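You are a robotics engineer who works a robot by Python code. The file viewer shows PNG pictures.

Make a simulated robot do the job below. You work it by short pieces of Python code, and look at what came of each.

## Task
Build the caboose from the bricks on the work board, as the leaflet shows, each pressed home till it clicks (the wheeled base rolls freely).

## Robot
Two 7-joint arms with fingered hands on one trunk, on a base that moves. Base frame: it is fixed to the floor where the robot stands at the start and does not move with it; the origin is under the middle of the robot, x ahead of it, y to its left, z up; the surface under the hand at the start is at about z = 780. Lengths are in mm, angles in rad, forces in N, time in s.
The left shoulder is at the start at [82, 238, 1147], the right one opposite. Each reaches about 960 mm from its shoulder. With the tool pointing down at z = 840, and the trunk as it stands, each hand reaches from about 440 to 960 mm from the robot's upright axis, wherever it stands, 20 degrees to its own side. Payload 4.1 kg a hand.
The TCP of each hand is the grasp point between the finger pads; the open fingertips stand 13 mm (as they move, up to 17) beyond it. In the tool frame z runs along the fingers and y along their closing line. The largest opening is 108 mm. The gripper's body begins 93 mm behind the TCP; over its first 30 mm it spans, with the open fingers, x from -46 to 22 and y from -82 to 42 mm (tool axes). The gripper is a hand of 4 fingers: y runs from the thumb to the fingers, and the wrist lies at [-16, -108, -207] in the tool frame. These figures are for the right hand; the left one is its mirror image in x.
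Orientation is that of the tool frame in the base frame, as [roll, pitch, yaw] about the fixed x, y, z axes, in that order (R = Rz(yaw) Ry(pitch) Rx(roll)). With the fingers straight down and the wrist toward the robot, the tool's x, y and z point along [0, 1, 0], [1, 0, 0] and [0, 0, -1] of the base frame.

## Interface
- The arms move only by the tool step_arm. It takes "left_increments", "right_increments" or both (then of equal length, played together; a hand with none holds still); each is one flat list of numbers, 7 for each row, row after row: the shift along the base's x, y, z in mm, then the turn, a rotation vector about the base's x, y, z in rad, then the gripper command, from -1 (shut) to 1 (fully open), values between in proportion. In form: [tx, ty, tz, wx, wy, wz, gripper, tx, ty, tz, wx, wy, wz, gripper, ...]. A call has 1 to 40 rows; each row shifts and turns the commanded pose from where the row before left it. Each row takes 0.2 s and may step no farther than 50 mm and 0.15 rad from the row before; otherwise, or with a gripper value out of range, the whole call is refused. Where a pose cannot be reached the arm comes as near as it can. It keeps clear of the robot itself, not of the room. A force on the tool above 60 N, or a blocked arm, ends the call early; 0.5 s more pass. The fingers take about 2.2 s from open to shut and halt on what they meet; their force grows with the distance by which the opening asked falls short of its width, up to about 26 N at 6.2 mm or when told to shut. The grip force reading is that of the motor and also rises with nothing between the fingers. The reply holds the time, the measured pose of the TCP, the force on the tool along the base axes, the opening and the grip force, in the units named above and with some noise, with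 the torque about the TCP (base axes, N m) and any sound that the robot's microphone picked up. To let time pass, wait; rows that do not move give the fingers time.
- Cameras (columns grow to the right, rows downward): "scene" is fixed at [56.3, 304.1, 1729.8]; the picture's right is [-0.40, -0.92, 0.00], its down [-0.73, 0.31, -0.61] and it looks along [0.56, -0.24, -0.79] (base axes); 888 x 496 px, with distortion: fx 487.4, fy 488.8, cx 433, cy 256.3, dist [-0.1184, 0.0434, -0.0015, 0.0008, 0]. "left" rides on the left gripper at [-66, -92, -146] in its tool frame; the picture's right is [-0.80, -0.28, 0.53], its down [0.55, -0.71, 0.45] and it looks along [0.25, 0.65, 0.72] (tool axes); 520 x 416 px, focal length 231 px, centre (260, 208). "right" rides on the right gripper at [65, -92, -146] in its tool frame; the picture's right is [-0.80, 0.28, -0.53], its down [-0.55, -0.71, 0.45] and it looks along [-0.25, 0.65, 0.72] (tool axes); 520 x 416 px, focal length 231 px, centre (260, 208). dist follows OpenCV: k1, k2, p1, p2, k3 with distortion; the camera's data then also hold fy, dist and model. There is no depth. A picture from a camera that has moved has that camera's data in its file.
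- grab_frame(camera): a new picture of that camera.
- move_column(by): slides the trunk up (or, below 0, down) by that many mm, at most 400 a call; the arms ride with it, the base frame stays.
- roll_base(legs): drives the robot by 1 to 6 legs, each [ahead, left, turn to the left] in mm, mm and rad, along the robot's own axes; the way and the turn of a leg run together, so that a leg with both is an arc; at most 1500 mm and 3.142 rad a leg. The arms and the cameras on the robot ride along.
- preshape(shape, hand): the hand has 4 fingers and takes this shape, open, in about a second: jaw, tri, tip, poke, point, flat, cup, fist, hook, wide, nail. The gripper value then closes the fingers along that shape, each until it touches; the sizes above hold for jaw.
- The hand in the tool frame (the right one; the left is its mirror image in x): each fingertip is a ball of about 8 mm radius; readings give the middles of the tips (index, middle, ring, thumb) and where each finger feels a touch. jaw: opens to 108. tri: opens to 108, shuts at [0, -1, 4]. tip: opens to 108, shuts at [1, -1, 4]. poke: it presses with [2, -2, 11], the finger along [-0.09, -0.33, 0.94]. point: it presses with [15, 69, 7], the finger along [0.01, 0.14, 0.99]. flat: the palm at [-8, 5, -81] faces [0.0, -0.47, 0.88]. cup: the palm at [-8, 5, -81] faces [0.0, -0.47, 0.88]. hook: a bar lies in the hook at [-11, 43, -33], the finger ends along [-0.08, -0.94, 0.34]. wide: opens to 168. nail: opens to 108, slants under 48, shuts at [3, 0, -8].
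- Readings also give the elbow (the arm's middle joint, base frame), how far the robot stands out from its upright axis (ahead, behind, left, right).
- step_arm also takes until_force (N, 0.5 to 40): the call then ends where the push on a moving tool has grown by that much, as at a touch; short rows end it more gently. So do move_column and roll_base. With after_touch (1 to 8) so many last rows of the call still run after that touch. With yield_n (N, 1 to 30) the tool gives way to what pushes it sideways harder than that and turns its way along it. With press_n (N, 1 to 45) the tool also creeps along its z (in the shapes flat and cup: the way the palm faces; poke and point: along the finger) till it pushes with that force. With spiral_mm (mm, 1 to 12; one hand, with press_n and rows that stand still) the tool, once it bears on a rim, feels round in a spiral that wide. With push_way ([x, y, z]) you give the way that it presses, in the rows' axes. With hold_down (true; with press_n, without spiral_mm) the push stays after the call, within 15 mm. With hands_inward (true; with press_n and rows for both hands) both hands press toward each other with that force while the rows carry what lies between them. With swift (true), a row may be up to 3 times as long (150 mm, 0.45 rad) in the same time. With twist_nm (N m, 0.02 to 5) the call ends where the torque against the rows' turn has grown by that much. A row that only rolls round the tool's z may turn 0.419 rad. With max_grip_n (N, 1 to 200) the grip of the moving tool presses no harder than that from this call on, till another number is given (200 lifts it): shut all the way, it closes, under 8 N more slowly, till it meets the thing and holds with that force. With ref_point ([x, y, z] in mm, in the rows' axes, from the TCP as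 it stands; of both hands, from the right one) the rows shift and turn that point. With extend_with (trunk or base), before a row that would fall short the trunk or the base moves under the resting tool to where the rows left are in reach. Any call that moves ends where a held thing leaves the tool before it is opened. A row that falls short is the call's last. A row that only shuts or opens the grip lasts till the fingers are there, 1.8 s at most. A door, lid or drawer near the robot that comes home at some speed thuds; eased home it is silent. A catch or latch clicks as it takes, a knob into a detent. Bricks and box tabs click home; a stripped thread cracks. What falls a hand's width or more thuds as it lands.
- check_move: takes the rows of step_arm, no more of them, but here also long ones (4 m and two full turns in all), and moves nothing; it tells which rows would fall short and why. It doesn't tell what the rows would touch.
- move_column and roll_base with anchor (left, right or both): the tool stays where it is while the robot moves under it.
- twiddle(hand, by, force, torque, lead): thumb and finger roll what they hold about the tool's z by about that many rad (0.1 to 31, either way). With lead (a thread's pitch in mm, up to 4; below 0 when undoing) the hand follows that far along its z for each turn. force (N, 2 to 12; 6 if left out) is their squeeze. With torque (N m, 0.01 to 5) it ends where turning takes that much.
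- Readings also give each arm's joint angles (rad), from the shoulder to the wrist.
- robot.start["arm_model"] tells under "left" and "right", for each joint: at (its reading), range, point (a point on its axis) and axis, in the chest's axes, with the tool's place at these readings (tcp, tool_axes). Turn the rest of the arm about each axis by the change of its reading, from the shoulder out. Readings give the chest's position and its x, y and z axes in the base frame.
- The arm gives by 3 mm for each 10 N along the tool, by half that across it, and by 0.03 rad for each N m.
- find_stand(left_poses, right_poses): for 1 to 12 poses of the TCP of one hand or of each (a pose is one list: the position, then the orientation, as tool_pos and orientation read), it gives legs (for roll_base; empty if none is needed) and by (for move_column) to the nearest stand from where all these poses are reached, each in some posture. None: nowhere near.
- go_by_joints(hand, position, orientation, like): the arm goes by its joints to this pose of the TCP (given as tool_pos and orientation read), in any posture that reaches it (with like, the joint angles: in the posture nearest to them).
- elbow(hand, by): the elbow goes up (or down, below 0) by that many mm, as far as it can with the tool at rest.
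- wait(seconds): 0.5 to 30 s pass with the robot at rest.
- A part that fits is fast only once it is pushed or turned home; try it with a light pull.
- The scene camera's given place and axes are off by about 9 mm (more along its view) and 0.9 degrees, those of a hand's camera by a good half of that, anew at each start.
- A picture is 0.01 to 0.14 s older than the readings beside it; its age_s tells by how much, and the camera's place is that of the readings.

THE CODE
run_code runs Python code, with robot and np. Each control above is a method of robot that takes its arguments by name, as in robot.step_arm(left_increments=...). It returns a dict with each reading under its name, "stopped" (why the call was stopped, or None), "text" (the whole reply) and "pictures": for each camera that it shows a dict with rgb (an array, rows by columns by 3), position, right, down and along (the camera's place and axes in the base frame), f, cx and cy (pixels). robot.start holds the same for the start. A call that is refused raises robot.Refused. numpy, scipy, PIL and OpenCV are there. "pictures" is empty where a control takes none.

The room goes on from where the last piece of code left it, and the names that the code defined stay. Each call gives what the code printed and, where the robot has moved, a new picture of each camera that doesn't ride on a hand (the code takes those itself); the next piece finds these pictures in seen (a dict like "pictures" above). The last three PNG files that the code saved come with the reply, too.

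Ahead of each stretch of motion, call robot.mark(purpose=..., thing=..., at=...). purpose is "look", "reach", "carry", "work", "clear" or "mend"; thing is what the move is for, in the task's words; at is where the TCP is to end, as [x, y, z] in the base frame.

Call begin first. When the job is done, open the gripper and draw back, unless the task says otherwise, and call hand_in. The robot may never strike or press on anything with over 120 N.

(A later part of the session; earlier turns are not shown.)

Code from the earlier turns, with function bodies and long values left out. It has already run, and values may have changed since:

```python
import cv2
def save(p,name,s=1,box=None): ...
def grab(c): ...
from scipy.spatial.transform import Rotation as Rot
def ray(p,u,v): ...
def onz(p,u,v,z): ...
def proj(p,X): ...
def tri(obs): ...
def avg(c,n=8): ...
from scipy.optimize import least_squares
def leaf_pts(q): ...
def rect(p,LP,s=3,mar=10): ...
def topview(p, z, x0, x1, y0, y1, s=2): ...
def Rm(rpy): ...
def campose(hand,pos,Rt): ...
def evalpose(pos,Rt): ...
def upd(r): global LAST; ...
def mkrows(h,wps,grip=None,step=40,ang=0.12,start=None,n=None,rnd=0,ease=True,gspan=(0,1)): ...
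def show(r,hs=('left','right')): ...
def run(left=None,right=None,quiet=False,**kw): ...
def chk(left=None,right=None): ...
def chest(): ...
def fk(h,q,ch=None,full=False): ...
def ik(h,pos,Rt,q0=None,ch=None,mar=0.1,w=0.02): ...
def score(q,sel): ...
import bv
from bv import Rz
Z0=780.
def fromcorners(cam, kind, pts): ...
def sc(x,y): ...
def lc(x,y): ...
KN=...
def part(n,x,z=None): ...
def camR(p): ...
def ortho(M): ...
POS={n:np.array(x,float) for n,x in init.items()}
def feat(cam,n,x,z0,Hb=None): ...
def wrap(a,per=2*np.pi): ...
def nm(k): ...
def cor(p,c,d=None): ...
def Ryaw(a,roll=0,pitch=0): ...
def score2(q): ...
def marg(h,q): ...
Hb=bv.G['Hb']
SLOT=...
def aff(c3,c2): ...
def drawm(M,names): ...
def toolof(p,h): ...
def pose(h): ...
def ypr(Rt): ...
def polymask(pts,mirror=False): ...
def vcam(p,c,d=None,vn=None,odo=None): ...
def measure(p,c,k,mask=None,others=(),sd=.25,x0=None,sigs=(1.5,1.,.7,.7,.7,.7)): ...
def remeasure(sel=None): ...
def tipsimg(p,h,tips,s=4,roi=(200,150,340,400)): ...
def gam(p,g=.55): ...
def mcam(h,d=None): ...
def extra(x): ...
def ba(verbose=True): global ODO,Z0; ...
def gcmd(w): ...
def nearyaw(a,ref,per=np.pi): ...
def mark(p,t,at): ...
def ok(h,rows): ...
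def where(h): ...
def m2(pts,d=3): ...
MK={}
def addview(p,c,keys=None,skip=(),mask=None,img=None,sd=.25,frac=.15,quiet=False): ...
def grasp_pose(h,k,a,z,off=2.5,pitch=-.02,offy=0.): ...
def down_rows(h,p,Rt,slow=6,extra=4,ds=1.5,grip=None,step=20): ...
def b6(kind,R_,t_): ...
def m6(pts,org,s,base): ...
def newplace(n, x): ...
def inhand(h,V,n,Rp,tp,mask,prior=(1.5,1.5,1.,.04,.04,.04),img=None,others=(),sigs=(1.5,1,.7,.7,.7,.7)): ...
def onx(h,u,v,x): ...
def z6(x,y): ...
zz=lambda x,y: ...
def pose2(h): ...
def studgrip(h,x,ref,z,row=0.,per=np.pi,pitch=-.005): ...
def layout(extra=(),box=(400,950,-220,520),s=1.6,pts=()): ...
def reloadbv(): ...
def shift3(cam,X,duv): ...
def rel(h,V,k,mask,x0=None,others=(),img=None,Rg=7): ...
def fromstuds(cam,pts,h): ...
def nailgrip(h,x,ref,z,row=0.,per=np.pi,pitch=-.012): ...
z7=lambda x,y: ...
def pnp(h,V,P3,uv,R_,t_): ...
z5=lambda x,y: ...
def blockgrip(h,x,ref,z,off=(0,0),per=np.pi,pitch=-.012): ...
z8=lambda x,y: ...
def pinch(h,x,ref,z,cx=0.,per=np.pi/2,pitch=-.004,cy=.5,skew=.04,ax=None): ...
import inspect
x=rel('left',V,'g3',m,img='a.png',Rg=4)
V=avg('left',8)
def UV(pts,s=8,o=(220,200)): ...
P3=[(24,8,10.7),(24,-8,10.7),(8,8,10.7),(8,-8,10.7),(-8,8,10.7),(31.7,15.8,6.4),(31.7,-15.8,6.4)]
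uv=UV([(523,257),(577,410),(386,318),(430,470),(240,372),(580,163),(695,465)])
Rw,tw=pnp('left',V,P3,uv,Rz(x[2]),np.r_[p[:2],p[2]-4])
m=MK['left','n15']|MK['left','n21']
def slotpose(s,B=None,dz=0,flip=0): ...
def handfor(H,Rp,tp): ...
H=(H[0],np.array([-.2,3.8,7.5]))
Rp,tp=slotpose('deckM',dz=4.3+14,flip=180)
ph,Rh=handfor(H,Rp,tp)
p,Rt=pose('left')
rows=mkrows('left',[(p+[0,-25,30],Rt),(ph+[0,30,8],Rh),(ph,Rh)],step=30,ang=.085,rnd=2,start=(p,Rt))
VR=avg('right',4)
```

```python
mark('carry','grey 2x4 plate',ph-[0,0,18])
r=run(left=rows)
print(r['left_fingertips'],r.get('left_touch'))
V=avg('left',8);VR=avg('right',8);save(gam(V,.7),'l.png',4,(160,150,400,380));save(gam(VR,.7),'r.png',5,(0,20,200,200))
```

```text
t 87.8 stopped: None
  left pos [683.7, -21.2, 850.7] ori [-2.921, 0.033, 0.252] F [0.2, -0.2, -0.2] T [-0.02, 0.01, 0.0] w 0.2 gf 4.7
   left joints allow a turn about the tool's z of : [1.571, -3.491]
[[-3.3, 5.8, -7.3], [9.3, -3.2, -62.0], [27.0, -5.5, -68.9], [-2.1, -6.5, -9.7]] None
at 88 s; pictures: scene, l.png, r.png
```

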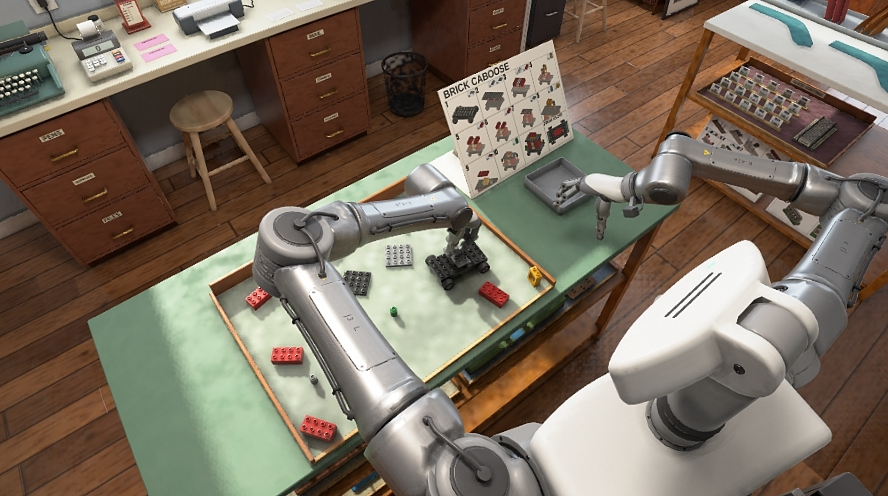

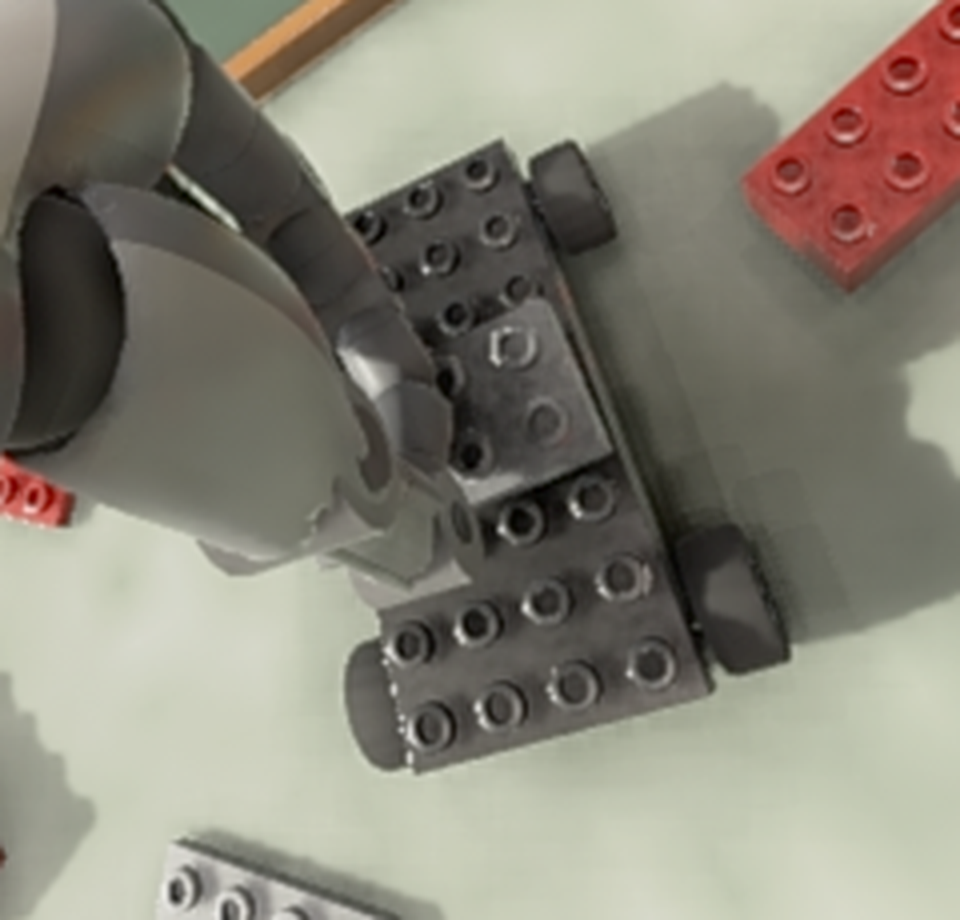

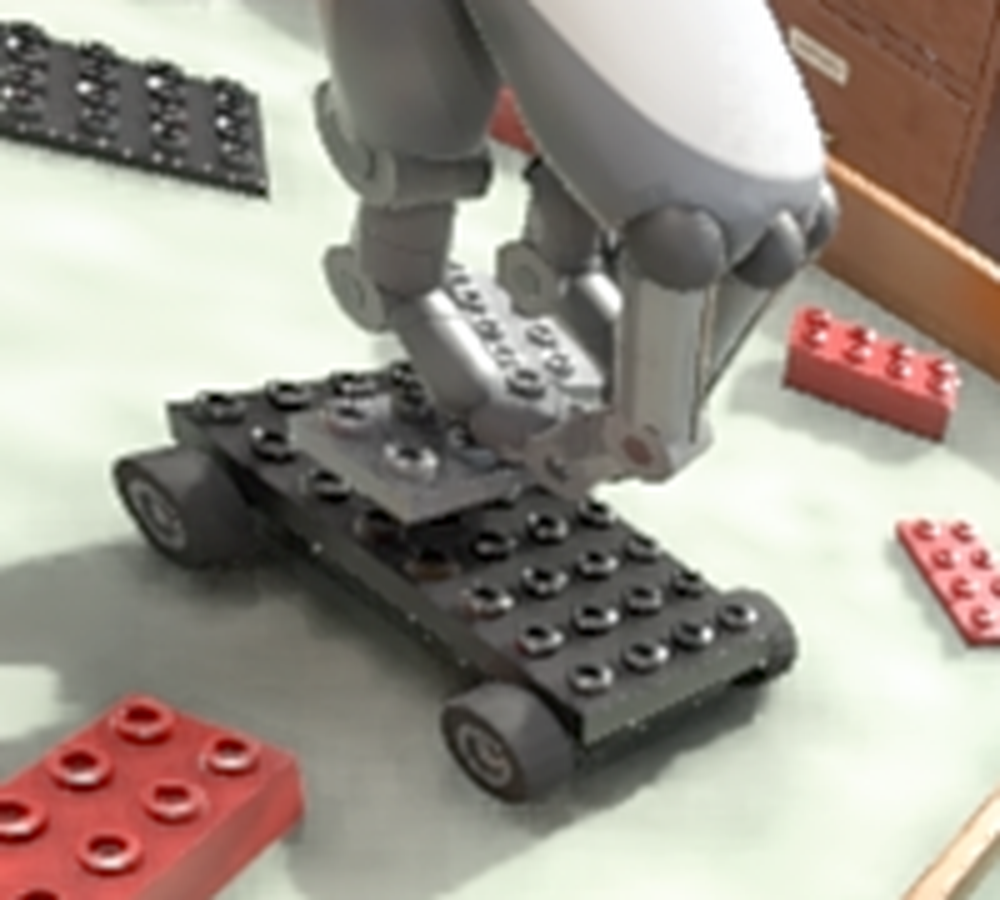

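```python
src=open('bv.py').read()
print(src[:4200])
if "g0=g.copy()" not in src:
    src=src.replace("H0=Hh.copy()","H0=Hh.copy();g0=g.copy()").replace("return dict(x=x,sd=","return dict(g=g0,x=x,sd=")
    open('bv.py','w').write(src);reloadbv()
def polymask(polys,s=1,o=(0,0)):
    m=np.zeros((416,520),np.uint8)
    for q in polys: cv2.fillPoly(m,[np.round(np.array(q,float)/s+o).astype(np.int32)],1)
    return m
mL=polymask([[(0,0),(200,0),(240,80),(330,180),(410,290),(460,385),(462,470),(495,520),(480,590),(380,620),(340,590),(200,580),(0,470)]],4,(160,150));mL[:,:162]=1
mR=polymask([[(310,0),(320,280),(380,345),(440,425),(480,455),(540,485),(570,505),(690,490),(730,430),(850,200),(780,0)]],5,(0,20))
Rp,tp=pose('left')[1]@H[0],pose('left')[0]+pose('left')[1]@H[1]
print(Rot.from_matrix(Rp).as_euler('xyz',degrees=True),tp)
for h,VV,m in (('left',V,mL),('right',VR,mR)):
    xb=rel(h,VV,'base',m,others=[('p24',Rp,tp)],Rg=5)
    save(bv.overlay(cor(VV,h),[part('base',xb),('p24',Rp,tp)],s=5,mask=m),h+'.png')
```

```text
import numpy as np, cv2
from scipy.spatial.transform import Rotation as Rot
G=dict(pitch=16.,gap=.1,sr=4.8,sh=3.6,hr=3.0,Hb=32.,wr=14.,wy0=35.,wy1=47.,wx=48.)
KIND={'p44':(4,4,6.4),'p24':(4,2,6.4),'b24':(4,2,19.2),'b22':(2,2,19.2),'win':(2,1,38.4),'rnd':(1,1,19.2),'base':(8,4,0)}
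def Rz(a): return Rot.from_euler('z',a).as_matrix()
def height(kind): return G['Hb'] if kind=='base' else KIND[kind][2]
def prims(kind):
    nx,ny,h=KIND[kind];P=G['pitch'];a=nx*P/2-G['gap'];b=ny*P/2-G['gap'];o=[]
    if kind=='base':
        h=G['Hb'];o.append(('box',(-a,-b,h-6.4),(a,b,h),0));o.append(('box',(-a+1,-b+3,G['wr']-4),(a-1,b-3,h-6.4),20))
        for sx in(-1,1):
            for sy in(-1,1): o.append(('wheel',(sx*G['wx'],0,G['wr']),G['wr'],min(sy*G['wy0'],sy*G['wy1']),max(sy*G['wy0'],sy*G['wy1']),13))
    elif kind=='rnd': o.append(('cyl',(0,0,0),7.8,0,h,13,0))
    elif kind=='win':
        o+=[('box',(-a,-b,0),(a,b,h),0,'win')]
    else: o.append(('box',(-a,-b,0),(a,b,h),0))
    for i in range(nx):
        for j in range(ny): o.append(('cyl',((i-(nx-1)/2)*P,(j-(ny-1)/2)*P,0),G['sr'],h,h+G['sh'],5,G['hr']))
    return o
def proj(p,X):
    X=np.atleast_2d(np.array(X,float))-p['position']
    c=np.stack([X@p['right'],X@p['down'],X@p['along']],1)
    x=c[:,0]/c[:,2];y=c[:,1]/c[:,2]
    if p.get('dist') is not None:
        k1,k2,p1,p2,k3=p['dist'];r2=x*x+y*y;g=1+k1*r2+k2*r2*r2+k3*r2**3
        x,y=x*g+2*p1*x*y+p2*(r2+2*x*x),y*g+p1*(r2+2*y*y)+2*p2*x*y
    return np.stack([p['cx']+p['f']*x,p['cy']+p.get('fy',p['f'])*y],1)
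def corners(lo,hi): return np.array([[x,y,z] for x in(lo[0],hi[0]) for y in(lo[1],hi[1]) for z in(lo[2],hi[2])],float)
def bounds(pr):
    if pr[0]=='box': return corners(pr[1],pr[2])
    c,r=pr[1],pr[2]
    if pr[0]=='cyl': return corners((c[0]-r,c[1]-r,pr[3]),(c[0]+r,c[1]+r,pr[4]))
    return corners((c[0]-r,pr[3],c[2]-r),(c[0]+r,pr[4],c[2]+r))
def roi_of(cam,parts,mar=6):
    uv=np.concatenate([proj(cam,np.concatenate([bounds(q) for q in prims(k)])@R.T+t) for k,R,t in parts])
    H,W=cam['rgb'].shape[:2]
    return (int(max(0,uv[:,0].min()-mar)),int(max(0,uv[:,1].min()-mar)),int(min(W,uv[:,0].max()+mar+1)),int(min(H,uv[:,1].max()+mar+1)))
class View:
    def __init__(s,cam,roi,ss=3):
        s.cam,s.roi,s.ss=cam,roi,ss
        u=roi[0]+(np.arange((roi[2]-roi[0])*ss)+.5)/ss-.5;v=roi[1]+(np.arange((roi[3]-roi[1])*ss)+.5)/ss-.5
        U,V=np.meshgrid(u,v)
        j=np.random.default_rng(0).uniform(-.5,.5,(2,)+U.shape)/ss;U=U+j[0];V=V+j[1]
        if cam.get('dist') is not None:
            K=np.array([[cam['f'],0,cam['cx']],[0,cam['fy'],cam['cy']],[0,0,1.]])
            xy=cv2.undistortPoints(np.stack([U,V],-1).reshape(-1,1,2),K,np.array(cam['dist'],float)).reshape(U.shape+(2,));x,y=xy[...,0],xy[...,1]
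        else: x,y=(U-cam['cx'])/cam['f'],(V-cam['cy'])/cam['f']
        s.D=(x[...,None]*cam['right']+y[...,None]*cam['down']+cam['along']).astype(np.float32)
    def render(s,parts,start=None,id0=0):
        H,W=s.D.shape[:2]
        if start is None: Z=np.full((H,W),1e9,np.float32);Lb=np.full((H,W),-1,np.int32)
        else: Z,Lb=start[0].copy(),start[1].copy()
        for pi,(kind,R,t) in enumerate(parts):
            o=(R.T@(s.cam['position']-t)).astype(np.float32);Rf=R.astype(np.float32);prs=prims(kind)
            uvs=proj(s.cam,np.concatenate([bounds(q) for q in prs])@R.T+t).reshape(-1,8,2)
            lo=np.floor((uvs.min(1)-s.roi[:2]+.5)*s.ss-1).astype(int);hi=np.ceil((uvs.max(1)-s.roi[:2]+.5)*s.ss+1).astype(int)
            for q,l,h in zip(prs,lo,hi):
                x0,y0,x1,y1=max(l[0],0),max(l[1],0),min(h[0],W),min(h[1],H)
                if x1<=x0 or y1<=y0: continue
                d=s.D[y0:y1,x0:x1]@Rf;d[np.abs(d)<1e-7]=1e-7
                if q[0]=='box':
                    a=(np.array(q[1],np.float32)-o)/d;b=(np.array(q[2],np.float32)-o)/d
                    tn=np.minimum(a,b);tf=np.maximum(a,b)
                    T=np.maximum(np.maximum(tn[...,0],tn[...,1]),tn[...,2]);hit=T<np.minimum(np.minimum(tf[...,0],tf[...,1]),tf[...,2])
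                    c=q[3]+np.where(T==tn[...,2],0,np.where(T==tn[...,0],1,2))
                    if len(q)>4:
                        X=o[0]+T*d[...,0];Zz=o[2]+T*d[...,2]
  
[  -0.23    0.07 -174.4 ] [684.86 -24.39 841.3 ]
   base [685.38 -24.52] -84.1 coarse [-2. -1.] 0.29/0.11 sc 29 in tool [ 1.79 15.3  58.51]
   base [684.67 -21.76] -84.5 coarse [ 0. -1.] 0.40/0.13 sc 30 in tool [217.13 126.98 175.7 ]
at 88 s; pictures: left.png, right.png
```

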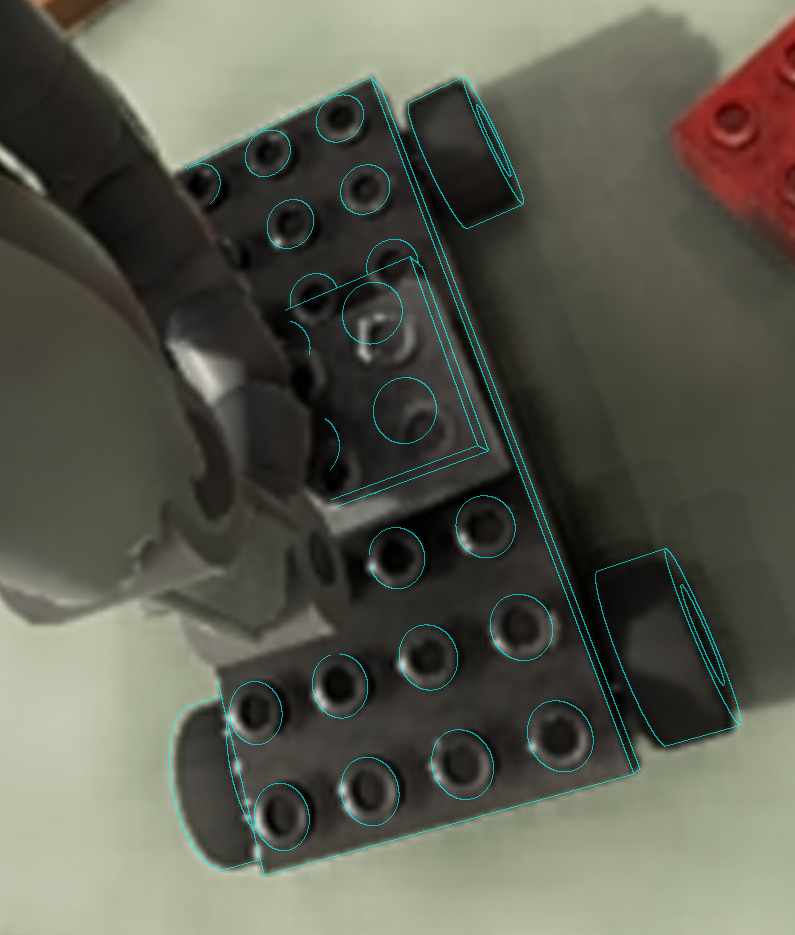

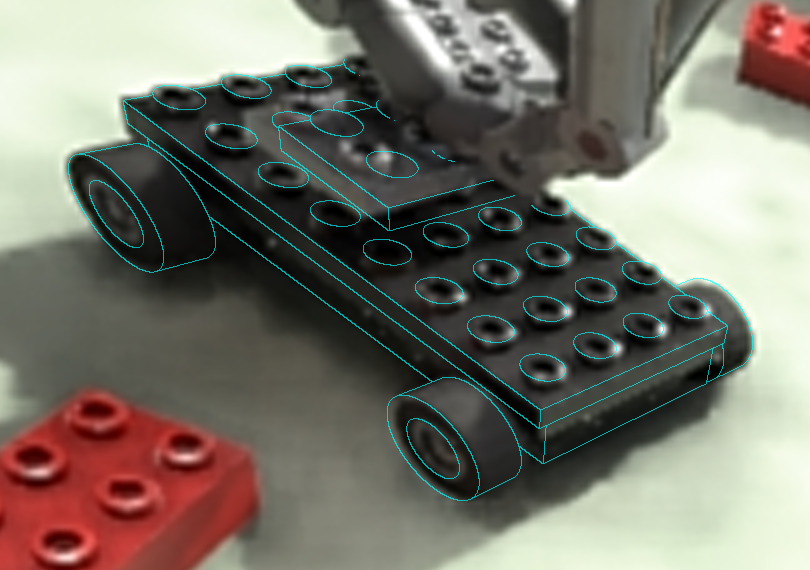

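```python
def xf(parts,x,c):
    Q=Rot.from_rotvec(x[3:6]).as_matrix()
    return [(k,Q@R_,c+Q@(t-c)+x[:3]) for k,R_,t in parts]
def tie(h,VV,parts,mask,others=(),Rg=5,prior=(3,3,1.2,.004,.004,.012),sigs=(1.,.8,.7,.7,.7)):
    """camera moved so that the given parts (the model) fit the picture; also the move (model in the raw camera's world)"""
    cam=cor(VV,h);c=np.mean([t+[0,0,bv.height(k)] for k,_,t in parts],0);x=np.zeros(6)
    if Rg:
        d,s1,s2=bv.coarse(cam,parts,others,mask,Rg);x[:2]=shift3(cam,c,d)[:2]
    mm=np.linalg.norm(cam['position']-c)/cam['f']*.35
    f=bv.fit(cam,lambda x:xf(parts,x,c),x,[mm]*3+[mm/40]*3,others=others,mask=mask,prior=(np.r_[x[:2],0,0,0,0],prior),sigs=sigs)
    x=f['x'];Q=Rot.from_rotvec(x[3:6]).as_matrix();q=dict(cam)
    q['position']=c+Q.T@(cam['position']-c-x[:3])
    for k in('right','down','along'): q[k]=Q.T@cam[k]
    print('  tie',h,x*[1,1,1,57.3,57.3,57.3],'sc %.0f'%f['sc'],('coarse %s %.2f/%.2f'%(d,s1,s2)) if Rg else '')
    q['tie']=(x,c);return q
def mfit(cams,masks,kind,R_,t_,others=(),prior=(3,3,3,.1,.1,.1),sigs=(1.5,1.2,1,.8,.7,.7,.7,.7),wts=None):
    b=b6(kind,R_,t_);x=np.zeros(6);pw=1/np.array(prior,float)**2
    for sig in sigs:
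        Hs=np.diag(pw);g=-pw*x;scs=[]
        for i,(cam,m) in enumerate(zip(cams,masks)):
            mm=np.linalg.norm(cam['position']-t_)/cam['f']*.35
            f=bv.fit(cam,b,x,[mm]*3+[mm/25]*3,others=others,mask=m,sigs=(sig,))
            if f is None: continue
            w=1 if wts is None else wts[i];Hs=Hs+w*f['H'];g=g+w*f['g'];scs.append(round(f['sc']))
        dx=np.linalg.solve(Hs,g)*1.2;dx/=max(1,np.abs(dx/[1.5,1.5,1.5,.05,.05,.05]).max());x=x+dx
    print('  mfit d',x*[1,1,1,57.3,57.3,57.3],'sd',np.sqrt(np.diag(np.linalg.inv(Hs)))*[1,1,1,57.3,57.3,57.3],'sc',scs,'last',np.abs(dx*[1,1,1,57,57,57]).max().round(2))
    return b(x)[0][1:]
def mpnp(cams,P3s,uvs,R_,t_):
    f=lambda x:np.concatenate([(bv.proj(c,np.array(P,float)@(Rot.from_rotvec(x[3:]).as_matrix()@R_).T+t_+x[:3])-np.array(u)).ravel() for c,P,u in zip(cams,P3s,uvs)])
    s=least_squares(f,np.zeros(6));print('  pnp res',np.abs(s.fun).max().round(2));return Rot.from_rotvec(s.x[3:]).as_matrix()@R_,t_+s.x[:3]
def offs(s,R_,t_,flip=0,pr=True):
    Rs,ts=slotpose(s,flip=flip);Bm=Rz(POS['base'][2]);d=(t_-ts)@Bm;a=Rot.from_matrix(R_@Rs.T).as_rotvec()@Bm
    if pr: print('  off',s,'model xyz',d,'rot deg',np.degrees(a))
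    return d,a
POS['base']=np.array([685.,-24.,np.radians(-84.3)])
BUILT=[]
def model(B=None):
    B=POS['base'] if B is None else B
    return [part('base',B)]+[(SLOT[s][0],)+slotpose(s,B) for s in BUILT]
Rp,tp=Rp,tp+[-3,4,0]
cL=tie('left',V,model(),mL,others=[('p24',Rp,tp)]);cR=tie('right',VR,model(),mR,others=[('p24',Rp,tp)])
Rp,tp=mpnp([cL,cR],[[(24,8,10.7),(24,-8,10.7),(8,-8,10.7),(8,8,10.7),(31.7,-15.8,6.4)],[(24,8,10.7),(24,-8,10.7),(31.7,15.8,6.4),(31.7,-15.8,6.4)]],[UV([(515,345),(545,422),(470,455),(443,378),(610,450)],4,(160,150)),UV([(412,456),(345,412),(410,502),(290,422)],5,(0,20))],Rp,tp)
offs('deckM',Rp,tp,180)
Rp,tp=mfit([cL,cR],[mL,mR],'p24',Rp,tp,others=model())
offs('deckM',Rp,tp,180)
def ov(cams,masks,parts,name='a.png',s=6,g=.65,also=()):
    save(bv.tile([bv.overlay(gam(c,g),list(parts)+list(also),roi=bv.roi_of(c,parts,14),s=s,mask=m) for c,m in zip(cams,masks)]),name)
ov([cL,cR],[mL,mR],[('p24',Rp,tp)],also=model())
```

```text
tie left [ 0.5  -0.53 -0.52  0.17  0.56  0.21] sc 28 coarse [-1.  0.] 0.34/0.13
  tie right [-0.37  1.9   0.14  0.13  0.36 -0.02] sc 29 coarse [-1. -1.] 0.46/0.17
  pnp res 1.04
  off deckM model xyz [-6.17 -1.58 20.15] rot deg [3.95 0.47 3.8 ]
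  mfit d [-0.42 -1.02  0.13  0.04  2.19 -1.29] sd [0.11 0.18 0.33 0.62 0.7  0.34] sc [20, 24] last 0.28
  off deckM model xyz [-5.2  -2.11 20.28] rot deg [1.8  0.76 2.48]
at 88 s; pictures: a.png
```

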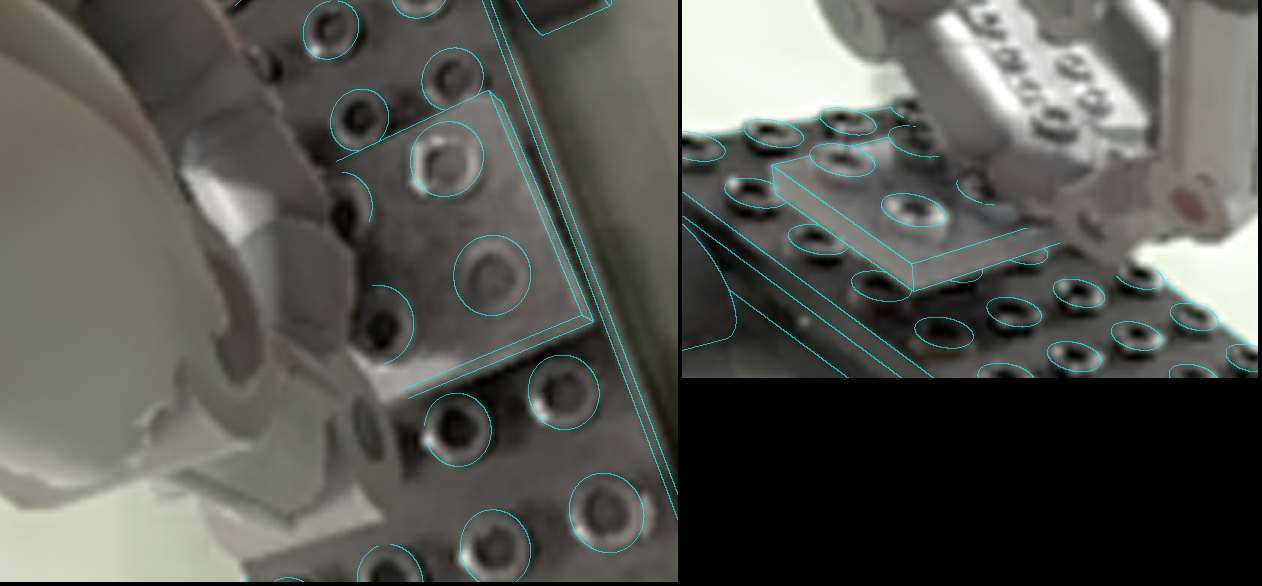

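```python
def corr_rows(h,s,Rp,tp,dz,flip=0,n=3,rot=(1,1,1),grip=None):
    """rows that bring the held piece (tied world pose Rp,tp) to dz over its seat"""
    p,Rt=pose(h);Rs,ts=slotpose(s,dz=dz,flip=flip);Bm=Rz(POS['base'][2])
    a=Bm@((Rot.from_matrix(Rs@Rp.T).as_rotvec()@Bm)*rot);Q=Rot.from_rotvec(a).as_matrix()
    pn=ts+Q@(p-tp)
    return mkrows(h,[(pn,Q@Rt)],n=n,start=(p,Rt),grip=grip)
rows=corr_rows('left','deckM',Rp,tp,7.5,180);print(rows.sum(0))
r=run(left=rows);print(r['left_fingertips'],r.get('left_touch'))
V=avg('left',8);VR=avg('right',8)
Rp,tp=slotpose('deckM',dz=7.5,flip=180)
mR=polymask([[(310,0),(320,320),(380,385),(440,465),(490,495),(560,530),(590,555),(710,540),(750,470),(870,240),(780,0)]],5,(0,20))
cL=tie('left',V,model(),mL,others=[('p24',Rp,tp)]);cR=tie('right',VR,model(),mR,others=[('p24',Rp,tp)])
Rp,tp=mfit([cL,cR],[mL,mR],'p24',Rp,tp,others=model(),prior=(2,2,2,.03,.03,.05))
offs('deckM',Rp,tp,180)
ov([cL,cR],[mL,mR],[('p24',Rp,tp)],also=model())
```

```text
[  2.7   -4.94 -12.8   -0.02   0.03  -0.04  -3.  ]
t 88.7 stopped: None
  left pos [686.8, -25.4, 836.6] ori [-2.928, 0.064, 0.214] F [0.0, -0.2, 0.1] T [0.03, -0.02, 0.03] w 0.2 gf 4.6
   left joints allow a turn about the tool's z of : [1.396, -3.316]
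[[-3.3, 5.8, -7.3], [9.3, -3.2, -62.0], [27.0, -5.5, -68.9], [-2.1, -6.5, -9.7]] None
  tie left [ 0.4  -0.53 -0.69  0.2   0.69  0.1 ] sc 27 coarse [-1.  0.] 0.33/0.11
  tie right [-0.13  2.35 -0.13  0.28  0.23  0.07] sc 29 coarse [-1. -1.] 0.41/0.15
  mfit d [ 0.43 -0.54 -1.12 -1.29  0.72 -0.47] sd [0.11 0.19 0.26 0.6  0.59 0.31] sc [20, 23] last 0.08
  off deckM model xyz [0.58 0.38 6.38] rot deg [-0.84 -1.21 -0.47]
at 89 s; pictures: scene, a.png
```

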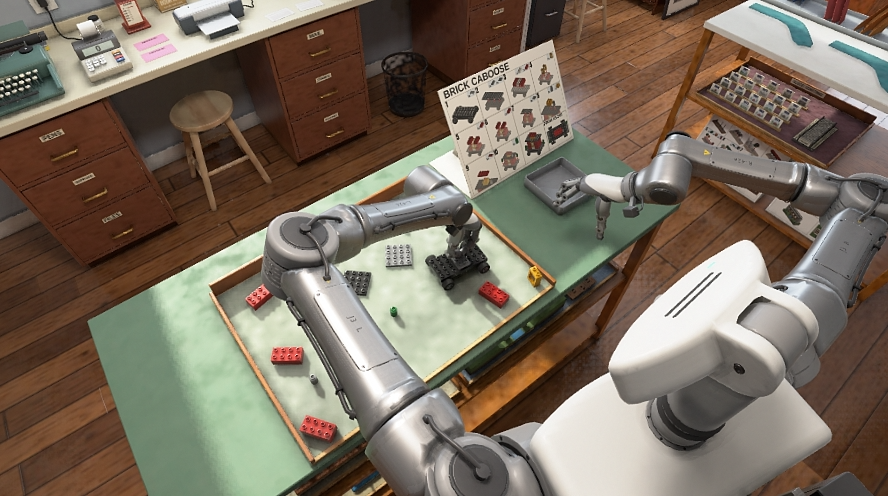

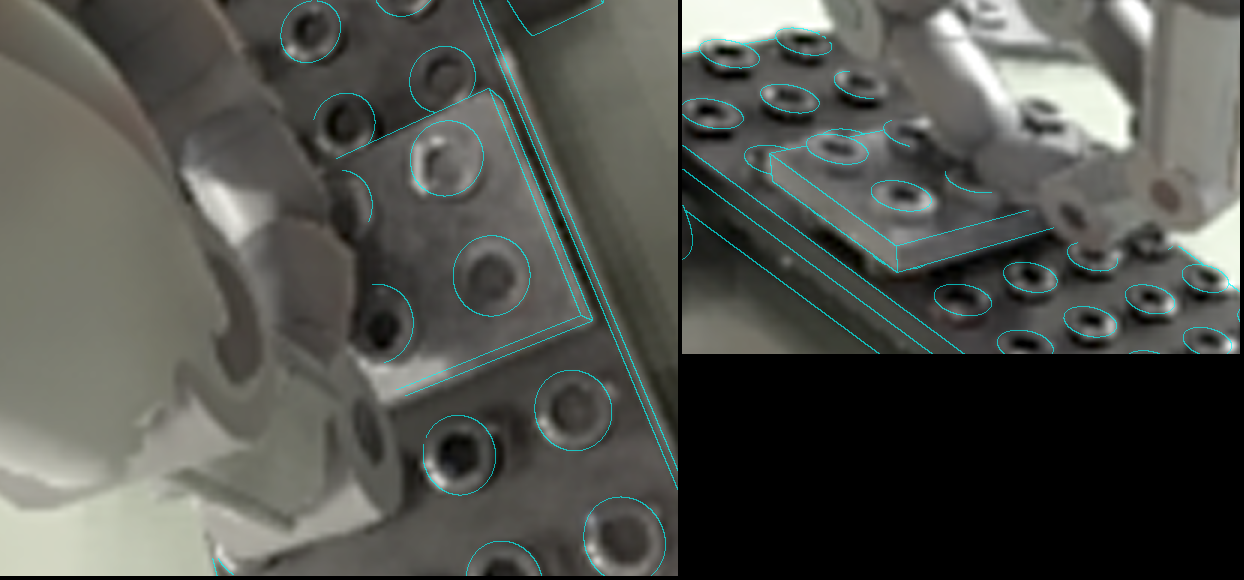

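```python
mark('work','grey 2x4 plate',[686.5,-25,830])
rows=corr_rows('left','deckM',Rp,tp,4.5,180,n=1,rot=(.3,.3,.6));print(rows)
rows=np.r_[rows,[[0,0,0,0,0,0,-1]]*5]
r=run(left=rows,press_n=8,push_way=[0,0,-1]);print(r['left_fingertips'],r.get('left_touch'));print(r['text'][:300])
V=avg('left',8);VR=avg('right',8)
Rp,tp=slotpose('deckM',dz=2,flip=180)
mR=polymask([[(310,0),(320,330),(380,400),(440,480),(490,510),(560,545),(590,570),(710,555),(750,480),(870,250),(780,0)]],5,(0,20))
cL=tie('left',V,model(),mL,others=[('p24',Rp,tp)]);cR=tie('right',VR,model(),mR,others=[('p24',Rp,tp)])
Rp,tp=mfit([cL,cR],[mL,mR],'p24',Rp,tp,others=model(),prior=(2,2,3,.05,.05,.05))
offs('deckM',Rp,tp,180)
ov([cL,cR],[mL,mR],[('p24',Rp,tp)],also=model())
```

```text
[[-0.45  0.5  -1.89  0.01 -0.    0.   -1.  ]]
t 90.1 stopped: None
  left pos [688.1, -25.1, 833.4] ori [-2.93, 0.064, 0.214] F [1.0, -0.3, 7.3] T [0.01, 0.03, -0.06] w 0.1 gf 5.1
   left_mean force : [0.43, 0.02, 8.95]
   left_touch : [None, None, None, [-5.2, -5.7, -4.8]]
   right_mean force : [-0.02, -0.01, -0.02]
   left joints allow a turn about the tool's z of : [1.396, -3.316]
[[-3.3, 5.8, -7.3], [9.3, -3.2, -62.0], [27.0, -5.5, -68.9], [-2.1, -6.5, -9.7]] [None, None, None, [-5.2, -5.7, -4.8]]
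time: 90.1
left_tool_pos: [688.1, -25.1, 833.4]
left_orientation: [-2.93, 0.064, 0.214]
left_wrist_force: [1.0, -0.3, 7.3]
left_mean force: [0.43, 0.02, 8.95]
left_ft_torque: [0.01, 0.03, -0.06]
left_grip_width: 0.1
left_grip_force: 5.1
left_shape: nail
left_fingertips: [[-3.3, 5.8, -7.3], [9.3, -3.
  tie left [-1.53 -0.29 -0.88  0.06  0.62  0.1 ] sc 28 coarse [ 2. -1.] 0.38/0.12
  tie right [-0.06  3.27 -0.31  0.3   0.31  0.04] sc 29 coarse [-2. -2.] 0.32/0.15
  mfit d [ 0.55 -0.71  1.22 -2.7   0.46 -0.43] sd [0.13 0.21 0.32 0.68 0.69 0.36] sc [20, 22] last 0.54
  off deckM model xyz [0.76 0.48 3.22] rot deg [-0.73 -2.64 -0.43]
at 90 s; pictures: scene, a.png
```

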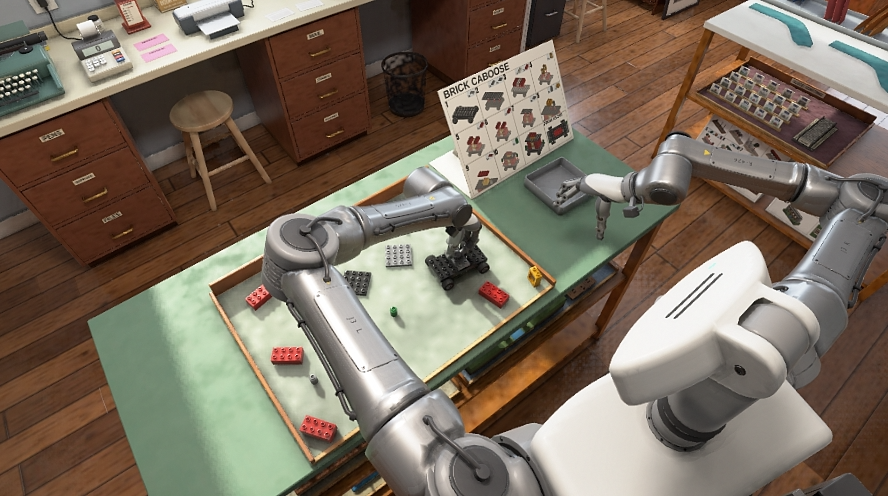

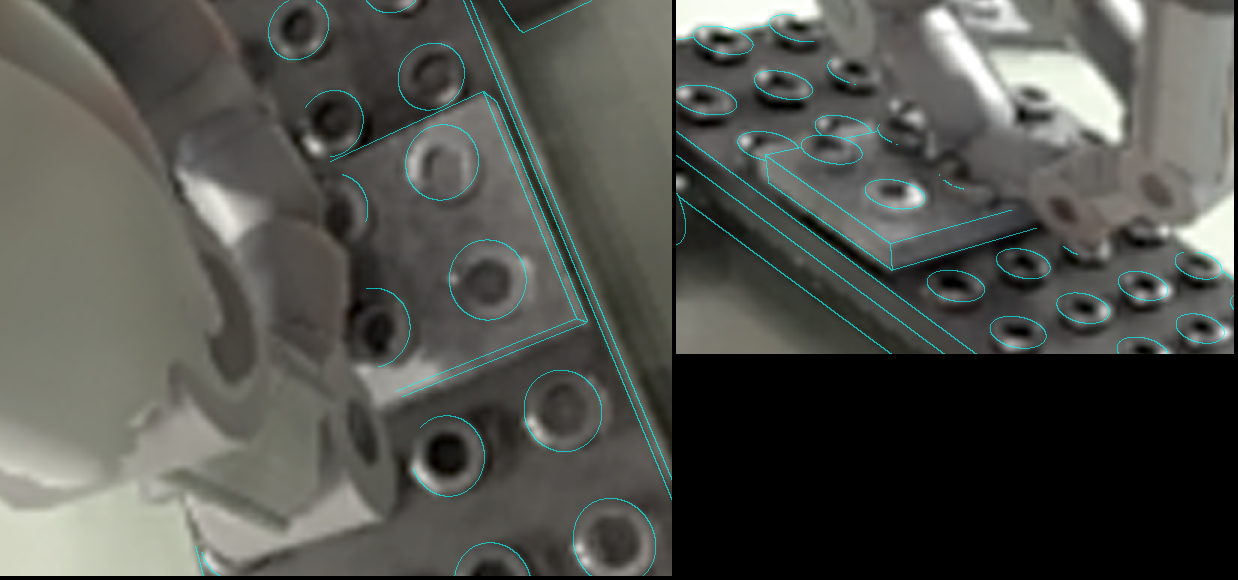

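```python
r=run(left=[[0,0,0,0,0,0,-1]]*5,press_n=25,push_way=[0,0,-1]);print(r['left_fingertips'],r.get('left_touch'));print(r['text'][:300])
V=avg('left',8);VR=avg('right',8)
Rp,tp=slotpose('deckM',dz=1.5,flip=180)
cL=tie('left',V,model(),mL,others=[('p24',Rp,tp)]);cR=tie('right',VR,model(),mR,others=[('p24',Rp,tp)])
Rp,tp=mfit([cL,cR],[mL,mR],'p24',Rp,tp,others=model(),prior=(2,2,3,.05,.05,.05))
offs('deckM',Rp,tp,180)
ov([cL,cR],[mL,mR],[('p24',Rp,tp)],also=model())
```

```text
t 91.3 stopped: None
  left pos [687.0, -26.4, 832.8] ori [-2.935, 0.059, 0.211] F [0.7, -0.1, 23.7] T [-0.05, 0.12, -0.07] w 2.6 gf 5.3
   left_mean force : [0.43, -0.09, 20.59]
   left_touch : [[-5.1, 4.3, -4.0], None, None, [-5.0, -6.6, -4.1]]
   right_mean force : [0.18, -0.22, 0.12]
   left joints allow a turn about the tool's z of : [1.396, -3.316]
[[-4.0, 5.5, -8.9], [9.3, -3.2, -62.0], [27.0, -5.5, -68.9], [-3.6, -6.5, -11.4]] [[-5.1, 4.3, -4.0], None, None, [-5.0, -6.6, -4.1]]
time: 91.3
left_tool_pos: [687.0, -26.4, 832.8]
left_orientation: [-2.935, 0.059, 0.211]
left_wrist_force: [0.7, -0.1, 23.7]
left_mean force: [0.43, -0.09, 20.59]
left_ft_torque: [-0.05, 0.12, -0.07]
left_grip_width: 2.6
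left_grip_force: 5.3
left_shape: nail
left_fingertips: [[-4.0, 5.5, -8.9], [9.3
  tie left [-1.15 -1.47 -0.14  0.11  0.83  0.06] sc 28 coarse [ 1. -2.] 0.35/0.10
  tie right [ 1.46  1.51 -0.55  0.12  0.25 -0.12] sc 30 coarse [ 0. -1.] 0.33/0.13
  mfit d [ 0.51 -0.2   1.64 -1.98  0.19  0.29] sd [0.11 0.19 0.3  0.64 0.66 0.3 ] sc [17, 21] last 0.25
  off deckM model xyz [0.25 0.49 3.14] rot deg [-0.39 -1.95  0.29]
at 91 s; pictures: scene, a.png
```

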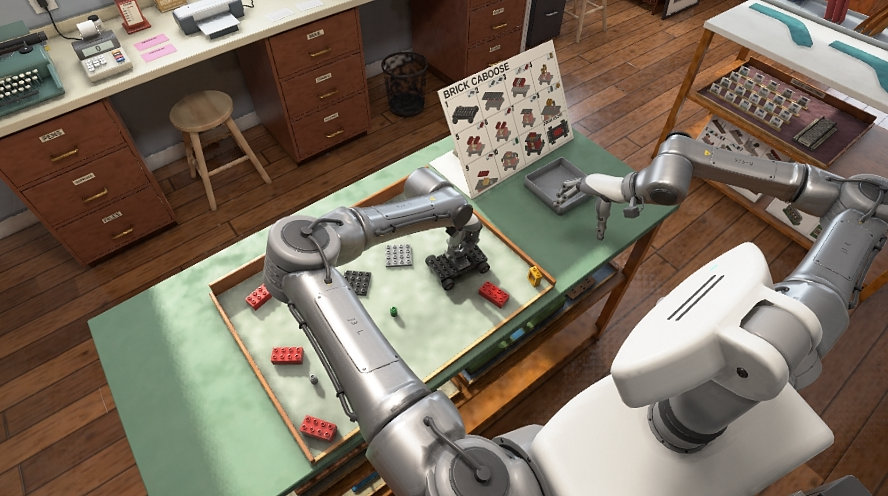

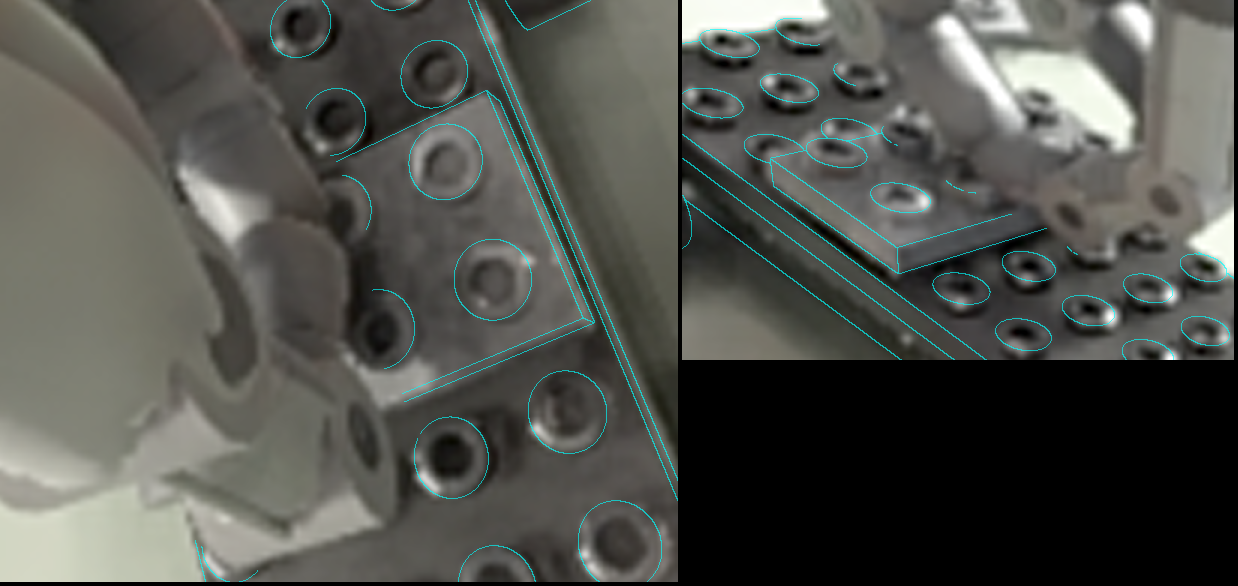

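```python
r=run(left=[[0,0,0,0,0,0,-1]]*5,press_n=42,push_way=[0,0,-1]);print(r['left_fingertips'],r.get('left_touch'));print(r['text'][:200])
V=avg('left',8);VR=avg('right',8)
Rp,tp=slotpose('deckM',dz=1.5,flip=180)
cL=tie('left',V,model(),mL,others=[('p24',Rp,tp)]);cR=tie('right',VR,model(),mR,others=[('p24',Rp,tp)])
Rp,tp=mfit([cL,cR],[mL,mR],'p24',Rp,tp,others=model(),prior=(2,2,3,.05,.05,.05))
offs('deckM',Rp,tp,180)
ov([cL,cR],[mL,mR],[('p24',Rp,tp)],also=model())
save(gam(VR,.6),'r.png',10,(50,75,160,165))
```

```text
t 92.5 stopped: None
  left pos [687.1, -30.1, 830.6] ori [-2.946, 0.054, 0.215] F [-1.7, 0.0, 41.4] T [-0.17, 0.13, 0.12] w 5.4 gf 4.7
   left_mean force : [-0.66, -0.07, 36.54]
   left_touch : [[-6.9, 4.4, -4.9], None, None, [0.1, -7.2, -5.1]]
   right_mean force : [0.15, -0.15, -0.06]
   left joints allow a turn about the tool's z of : [1.396, -3.316]
[[-4.3, 3.4, -11.8], [9.3, -3.2, -62.0], [27.0, -5.5, -68.9], [-3.1, -8.6, -10.3]] [[-6.9, 4.4, -4.9], None, None, [0.1, -7.2, -5.1]]
time: 92.5
left_tool_pos: [687.1, -30.1, 830.6]
left_orientation: [-2.946, 0.054, 0.215]
left_wrist_force: [-1.7, 0.0, 41.4]
left_mean force: [-0.66, -0.07, 36.54]
left_ft_torque: [-0.17, 0.13, 0.12]

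  tie left [-1.4  -0.07 -1.46  0.27  0.81  0.12] sc 28 coarse [2. 0.] 0.33/0.11
  tie right [0.54 2.82 0.04 0.36 0.34 0.11] sc 28 coarse [-1. -2.] 0.31/0.12
  mfit d [ 0.6  -0.26  2.34 -3.08 -0.72 -0.4 ] sd [0.1  0.18 0.27 0.6  0.6  0.28] sc [17, 23] last 0.15
  off deckM model xyz [0.32 0.57 3.84] rot deg [ 0.41 -3.13 -0.4 ]
at 93 s; pictures: scene, a.png, r.png
```

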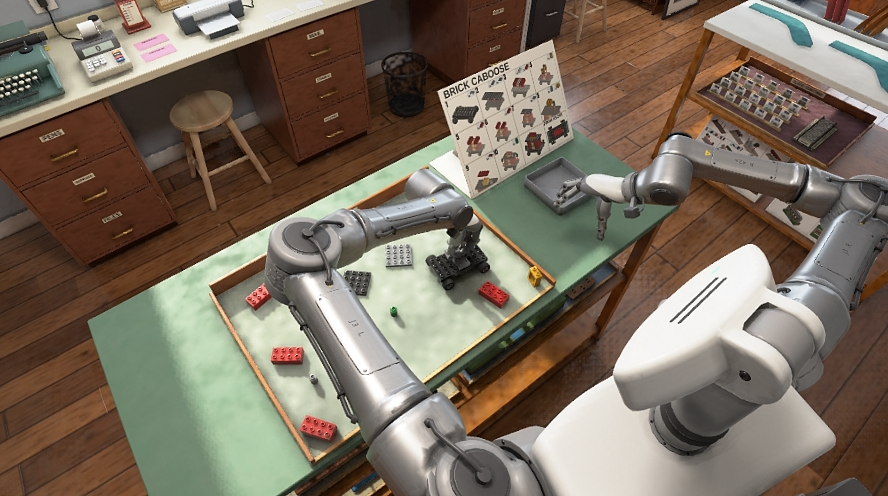

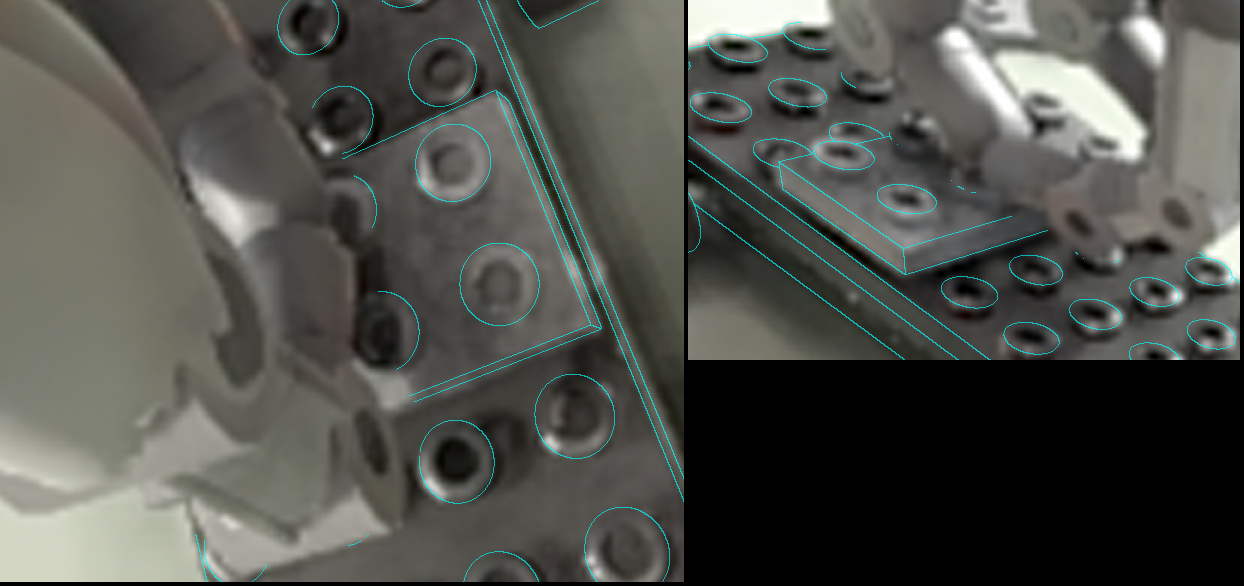

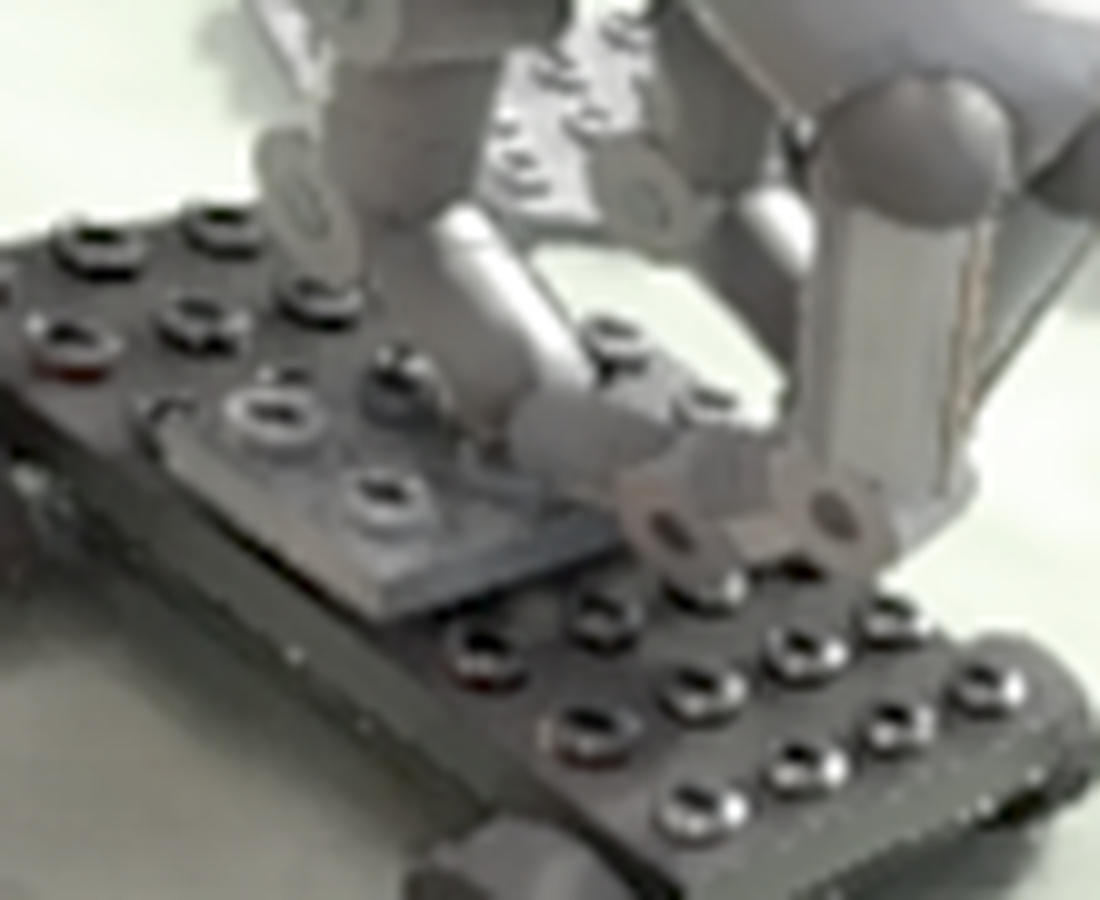

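```python
r=run(left=[[0,0,0,0,0,0,-1]]*5,press_n=30,spiral_mm=2,push_way=[0,0,-1]);print(r['left_fingertips'],r.get('left_touch'));print(r['text'][:600])
V=avg('left',8);VR=avg('right',8)
Rp,tp=slotpose('deckM',dz=2,flip=180)
cL=tie('left',V,model(),mL,others=[('p24',Rp,tp)]);cR=tie('right',VR,model(),mR,others=[('p24',Rp,tp)])
Rp,tp=mfit([cL,cR],[mL,mR],'p24',Rp,tp,others=model(),prior=(2,2,3,.05,.05,.05))
offs('deckM',Rp,tp,180)
ov([cL,cR],[mL,mR],[('p24',Rp,tp)],also=model())
save(gam(VR,.6),'r.png',10,(50,75,160,165))
```

```text
t 109.0 stopped: None
  left pos [684.4, -29.3, 831.2] ori [-2.819, 0.042, 0.168] F [-1.1, 0.6, 7.6] T [-0.01, 0.08, 0.04] w 0.1 gf 5.3
   left_mean force : [-0.4, -0.08, 7.88]
   left_touch : [None, None, None, [-0.6, -5.7, -2.2]]
   right_mean force : [0.04, 0.0, -0.07]
   left joints allow a turn about the tool's z of : [1.222, -3.142]
   the left tool went since the first touch : [-3.4, 0.5, -0.7]
[[-4.6, 3.7, -9.1], [9.3, -3.2, -62.0], [27.0, -5.5, -68.9], [-2.7, -8.1, -9.5]] [None, None, None, [-0.6, -5.7, -2.2]]
time: 109.0
left_tool_pos: [684.4, -29.3, 831.2]
left_orientation: [-2.819, 0.042, 0.168]
left_wrist_force: [-1.1, 0.6, 7.6]
left_mean force: [-0.4, -0.08, 7.88]
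left_ft_torque: [-0.01, 0.08, 0.04]
left_grip_width: 0.1
left_grip_force: 5.3
left_shape: nail
left_fingertips: [[-4.6, 3.7, -9.1], [9.3, -3.2, -62.0], [27.0, -5.5, -68.9], [-2.7, -8.1, -9.5]]
left_touch: [-, -, -, [-0.6, -5.7, -2.2]]
left_joint angles: [1.573, 0.545, -1.627, 1.59, 1.719, -0.902, -0.101]
left_elbow: [536.6, 295.3, 1177.7]
right_tool_pos: [612.9, -289.6, 920.1]
right_orientation: [3.019, -0.124, 1.866]
right_wrist_forc
  tie left [-2.38  3.4  -0.58 -0.01  0.75  1.36] sc 36 coarse [5. 3.] 0.13/0.07
  tie right [-2.62  3.93 -0.15  0.18  0.16  1.02] sc 30 coarse [-5. -1.] 0.21/0.11
  mfit d [-0.27 -1.82  1.49  4.66 -2.16 -0.91] sd [0.15 0.22 0.35 0.74 0.77 0.4 ] sc [19, 25] last 0.29
  off deckM model xyz [ 1.78 -0.45  3.49] rot deg [ 2.61  4.42 -0.91]
at 109 s; pictures: scene, a.png, r.png
```

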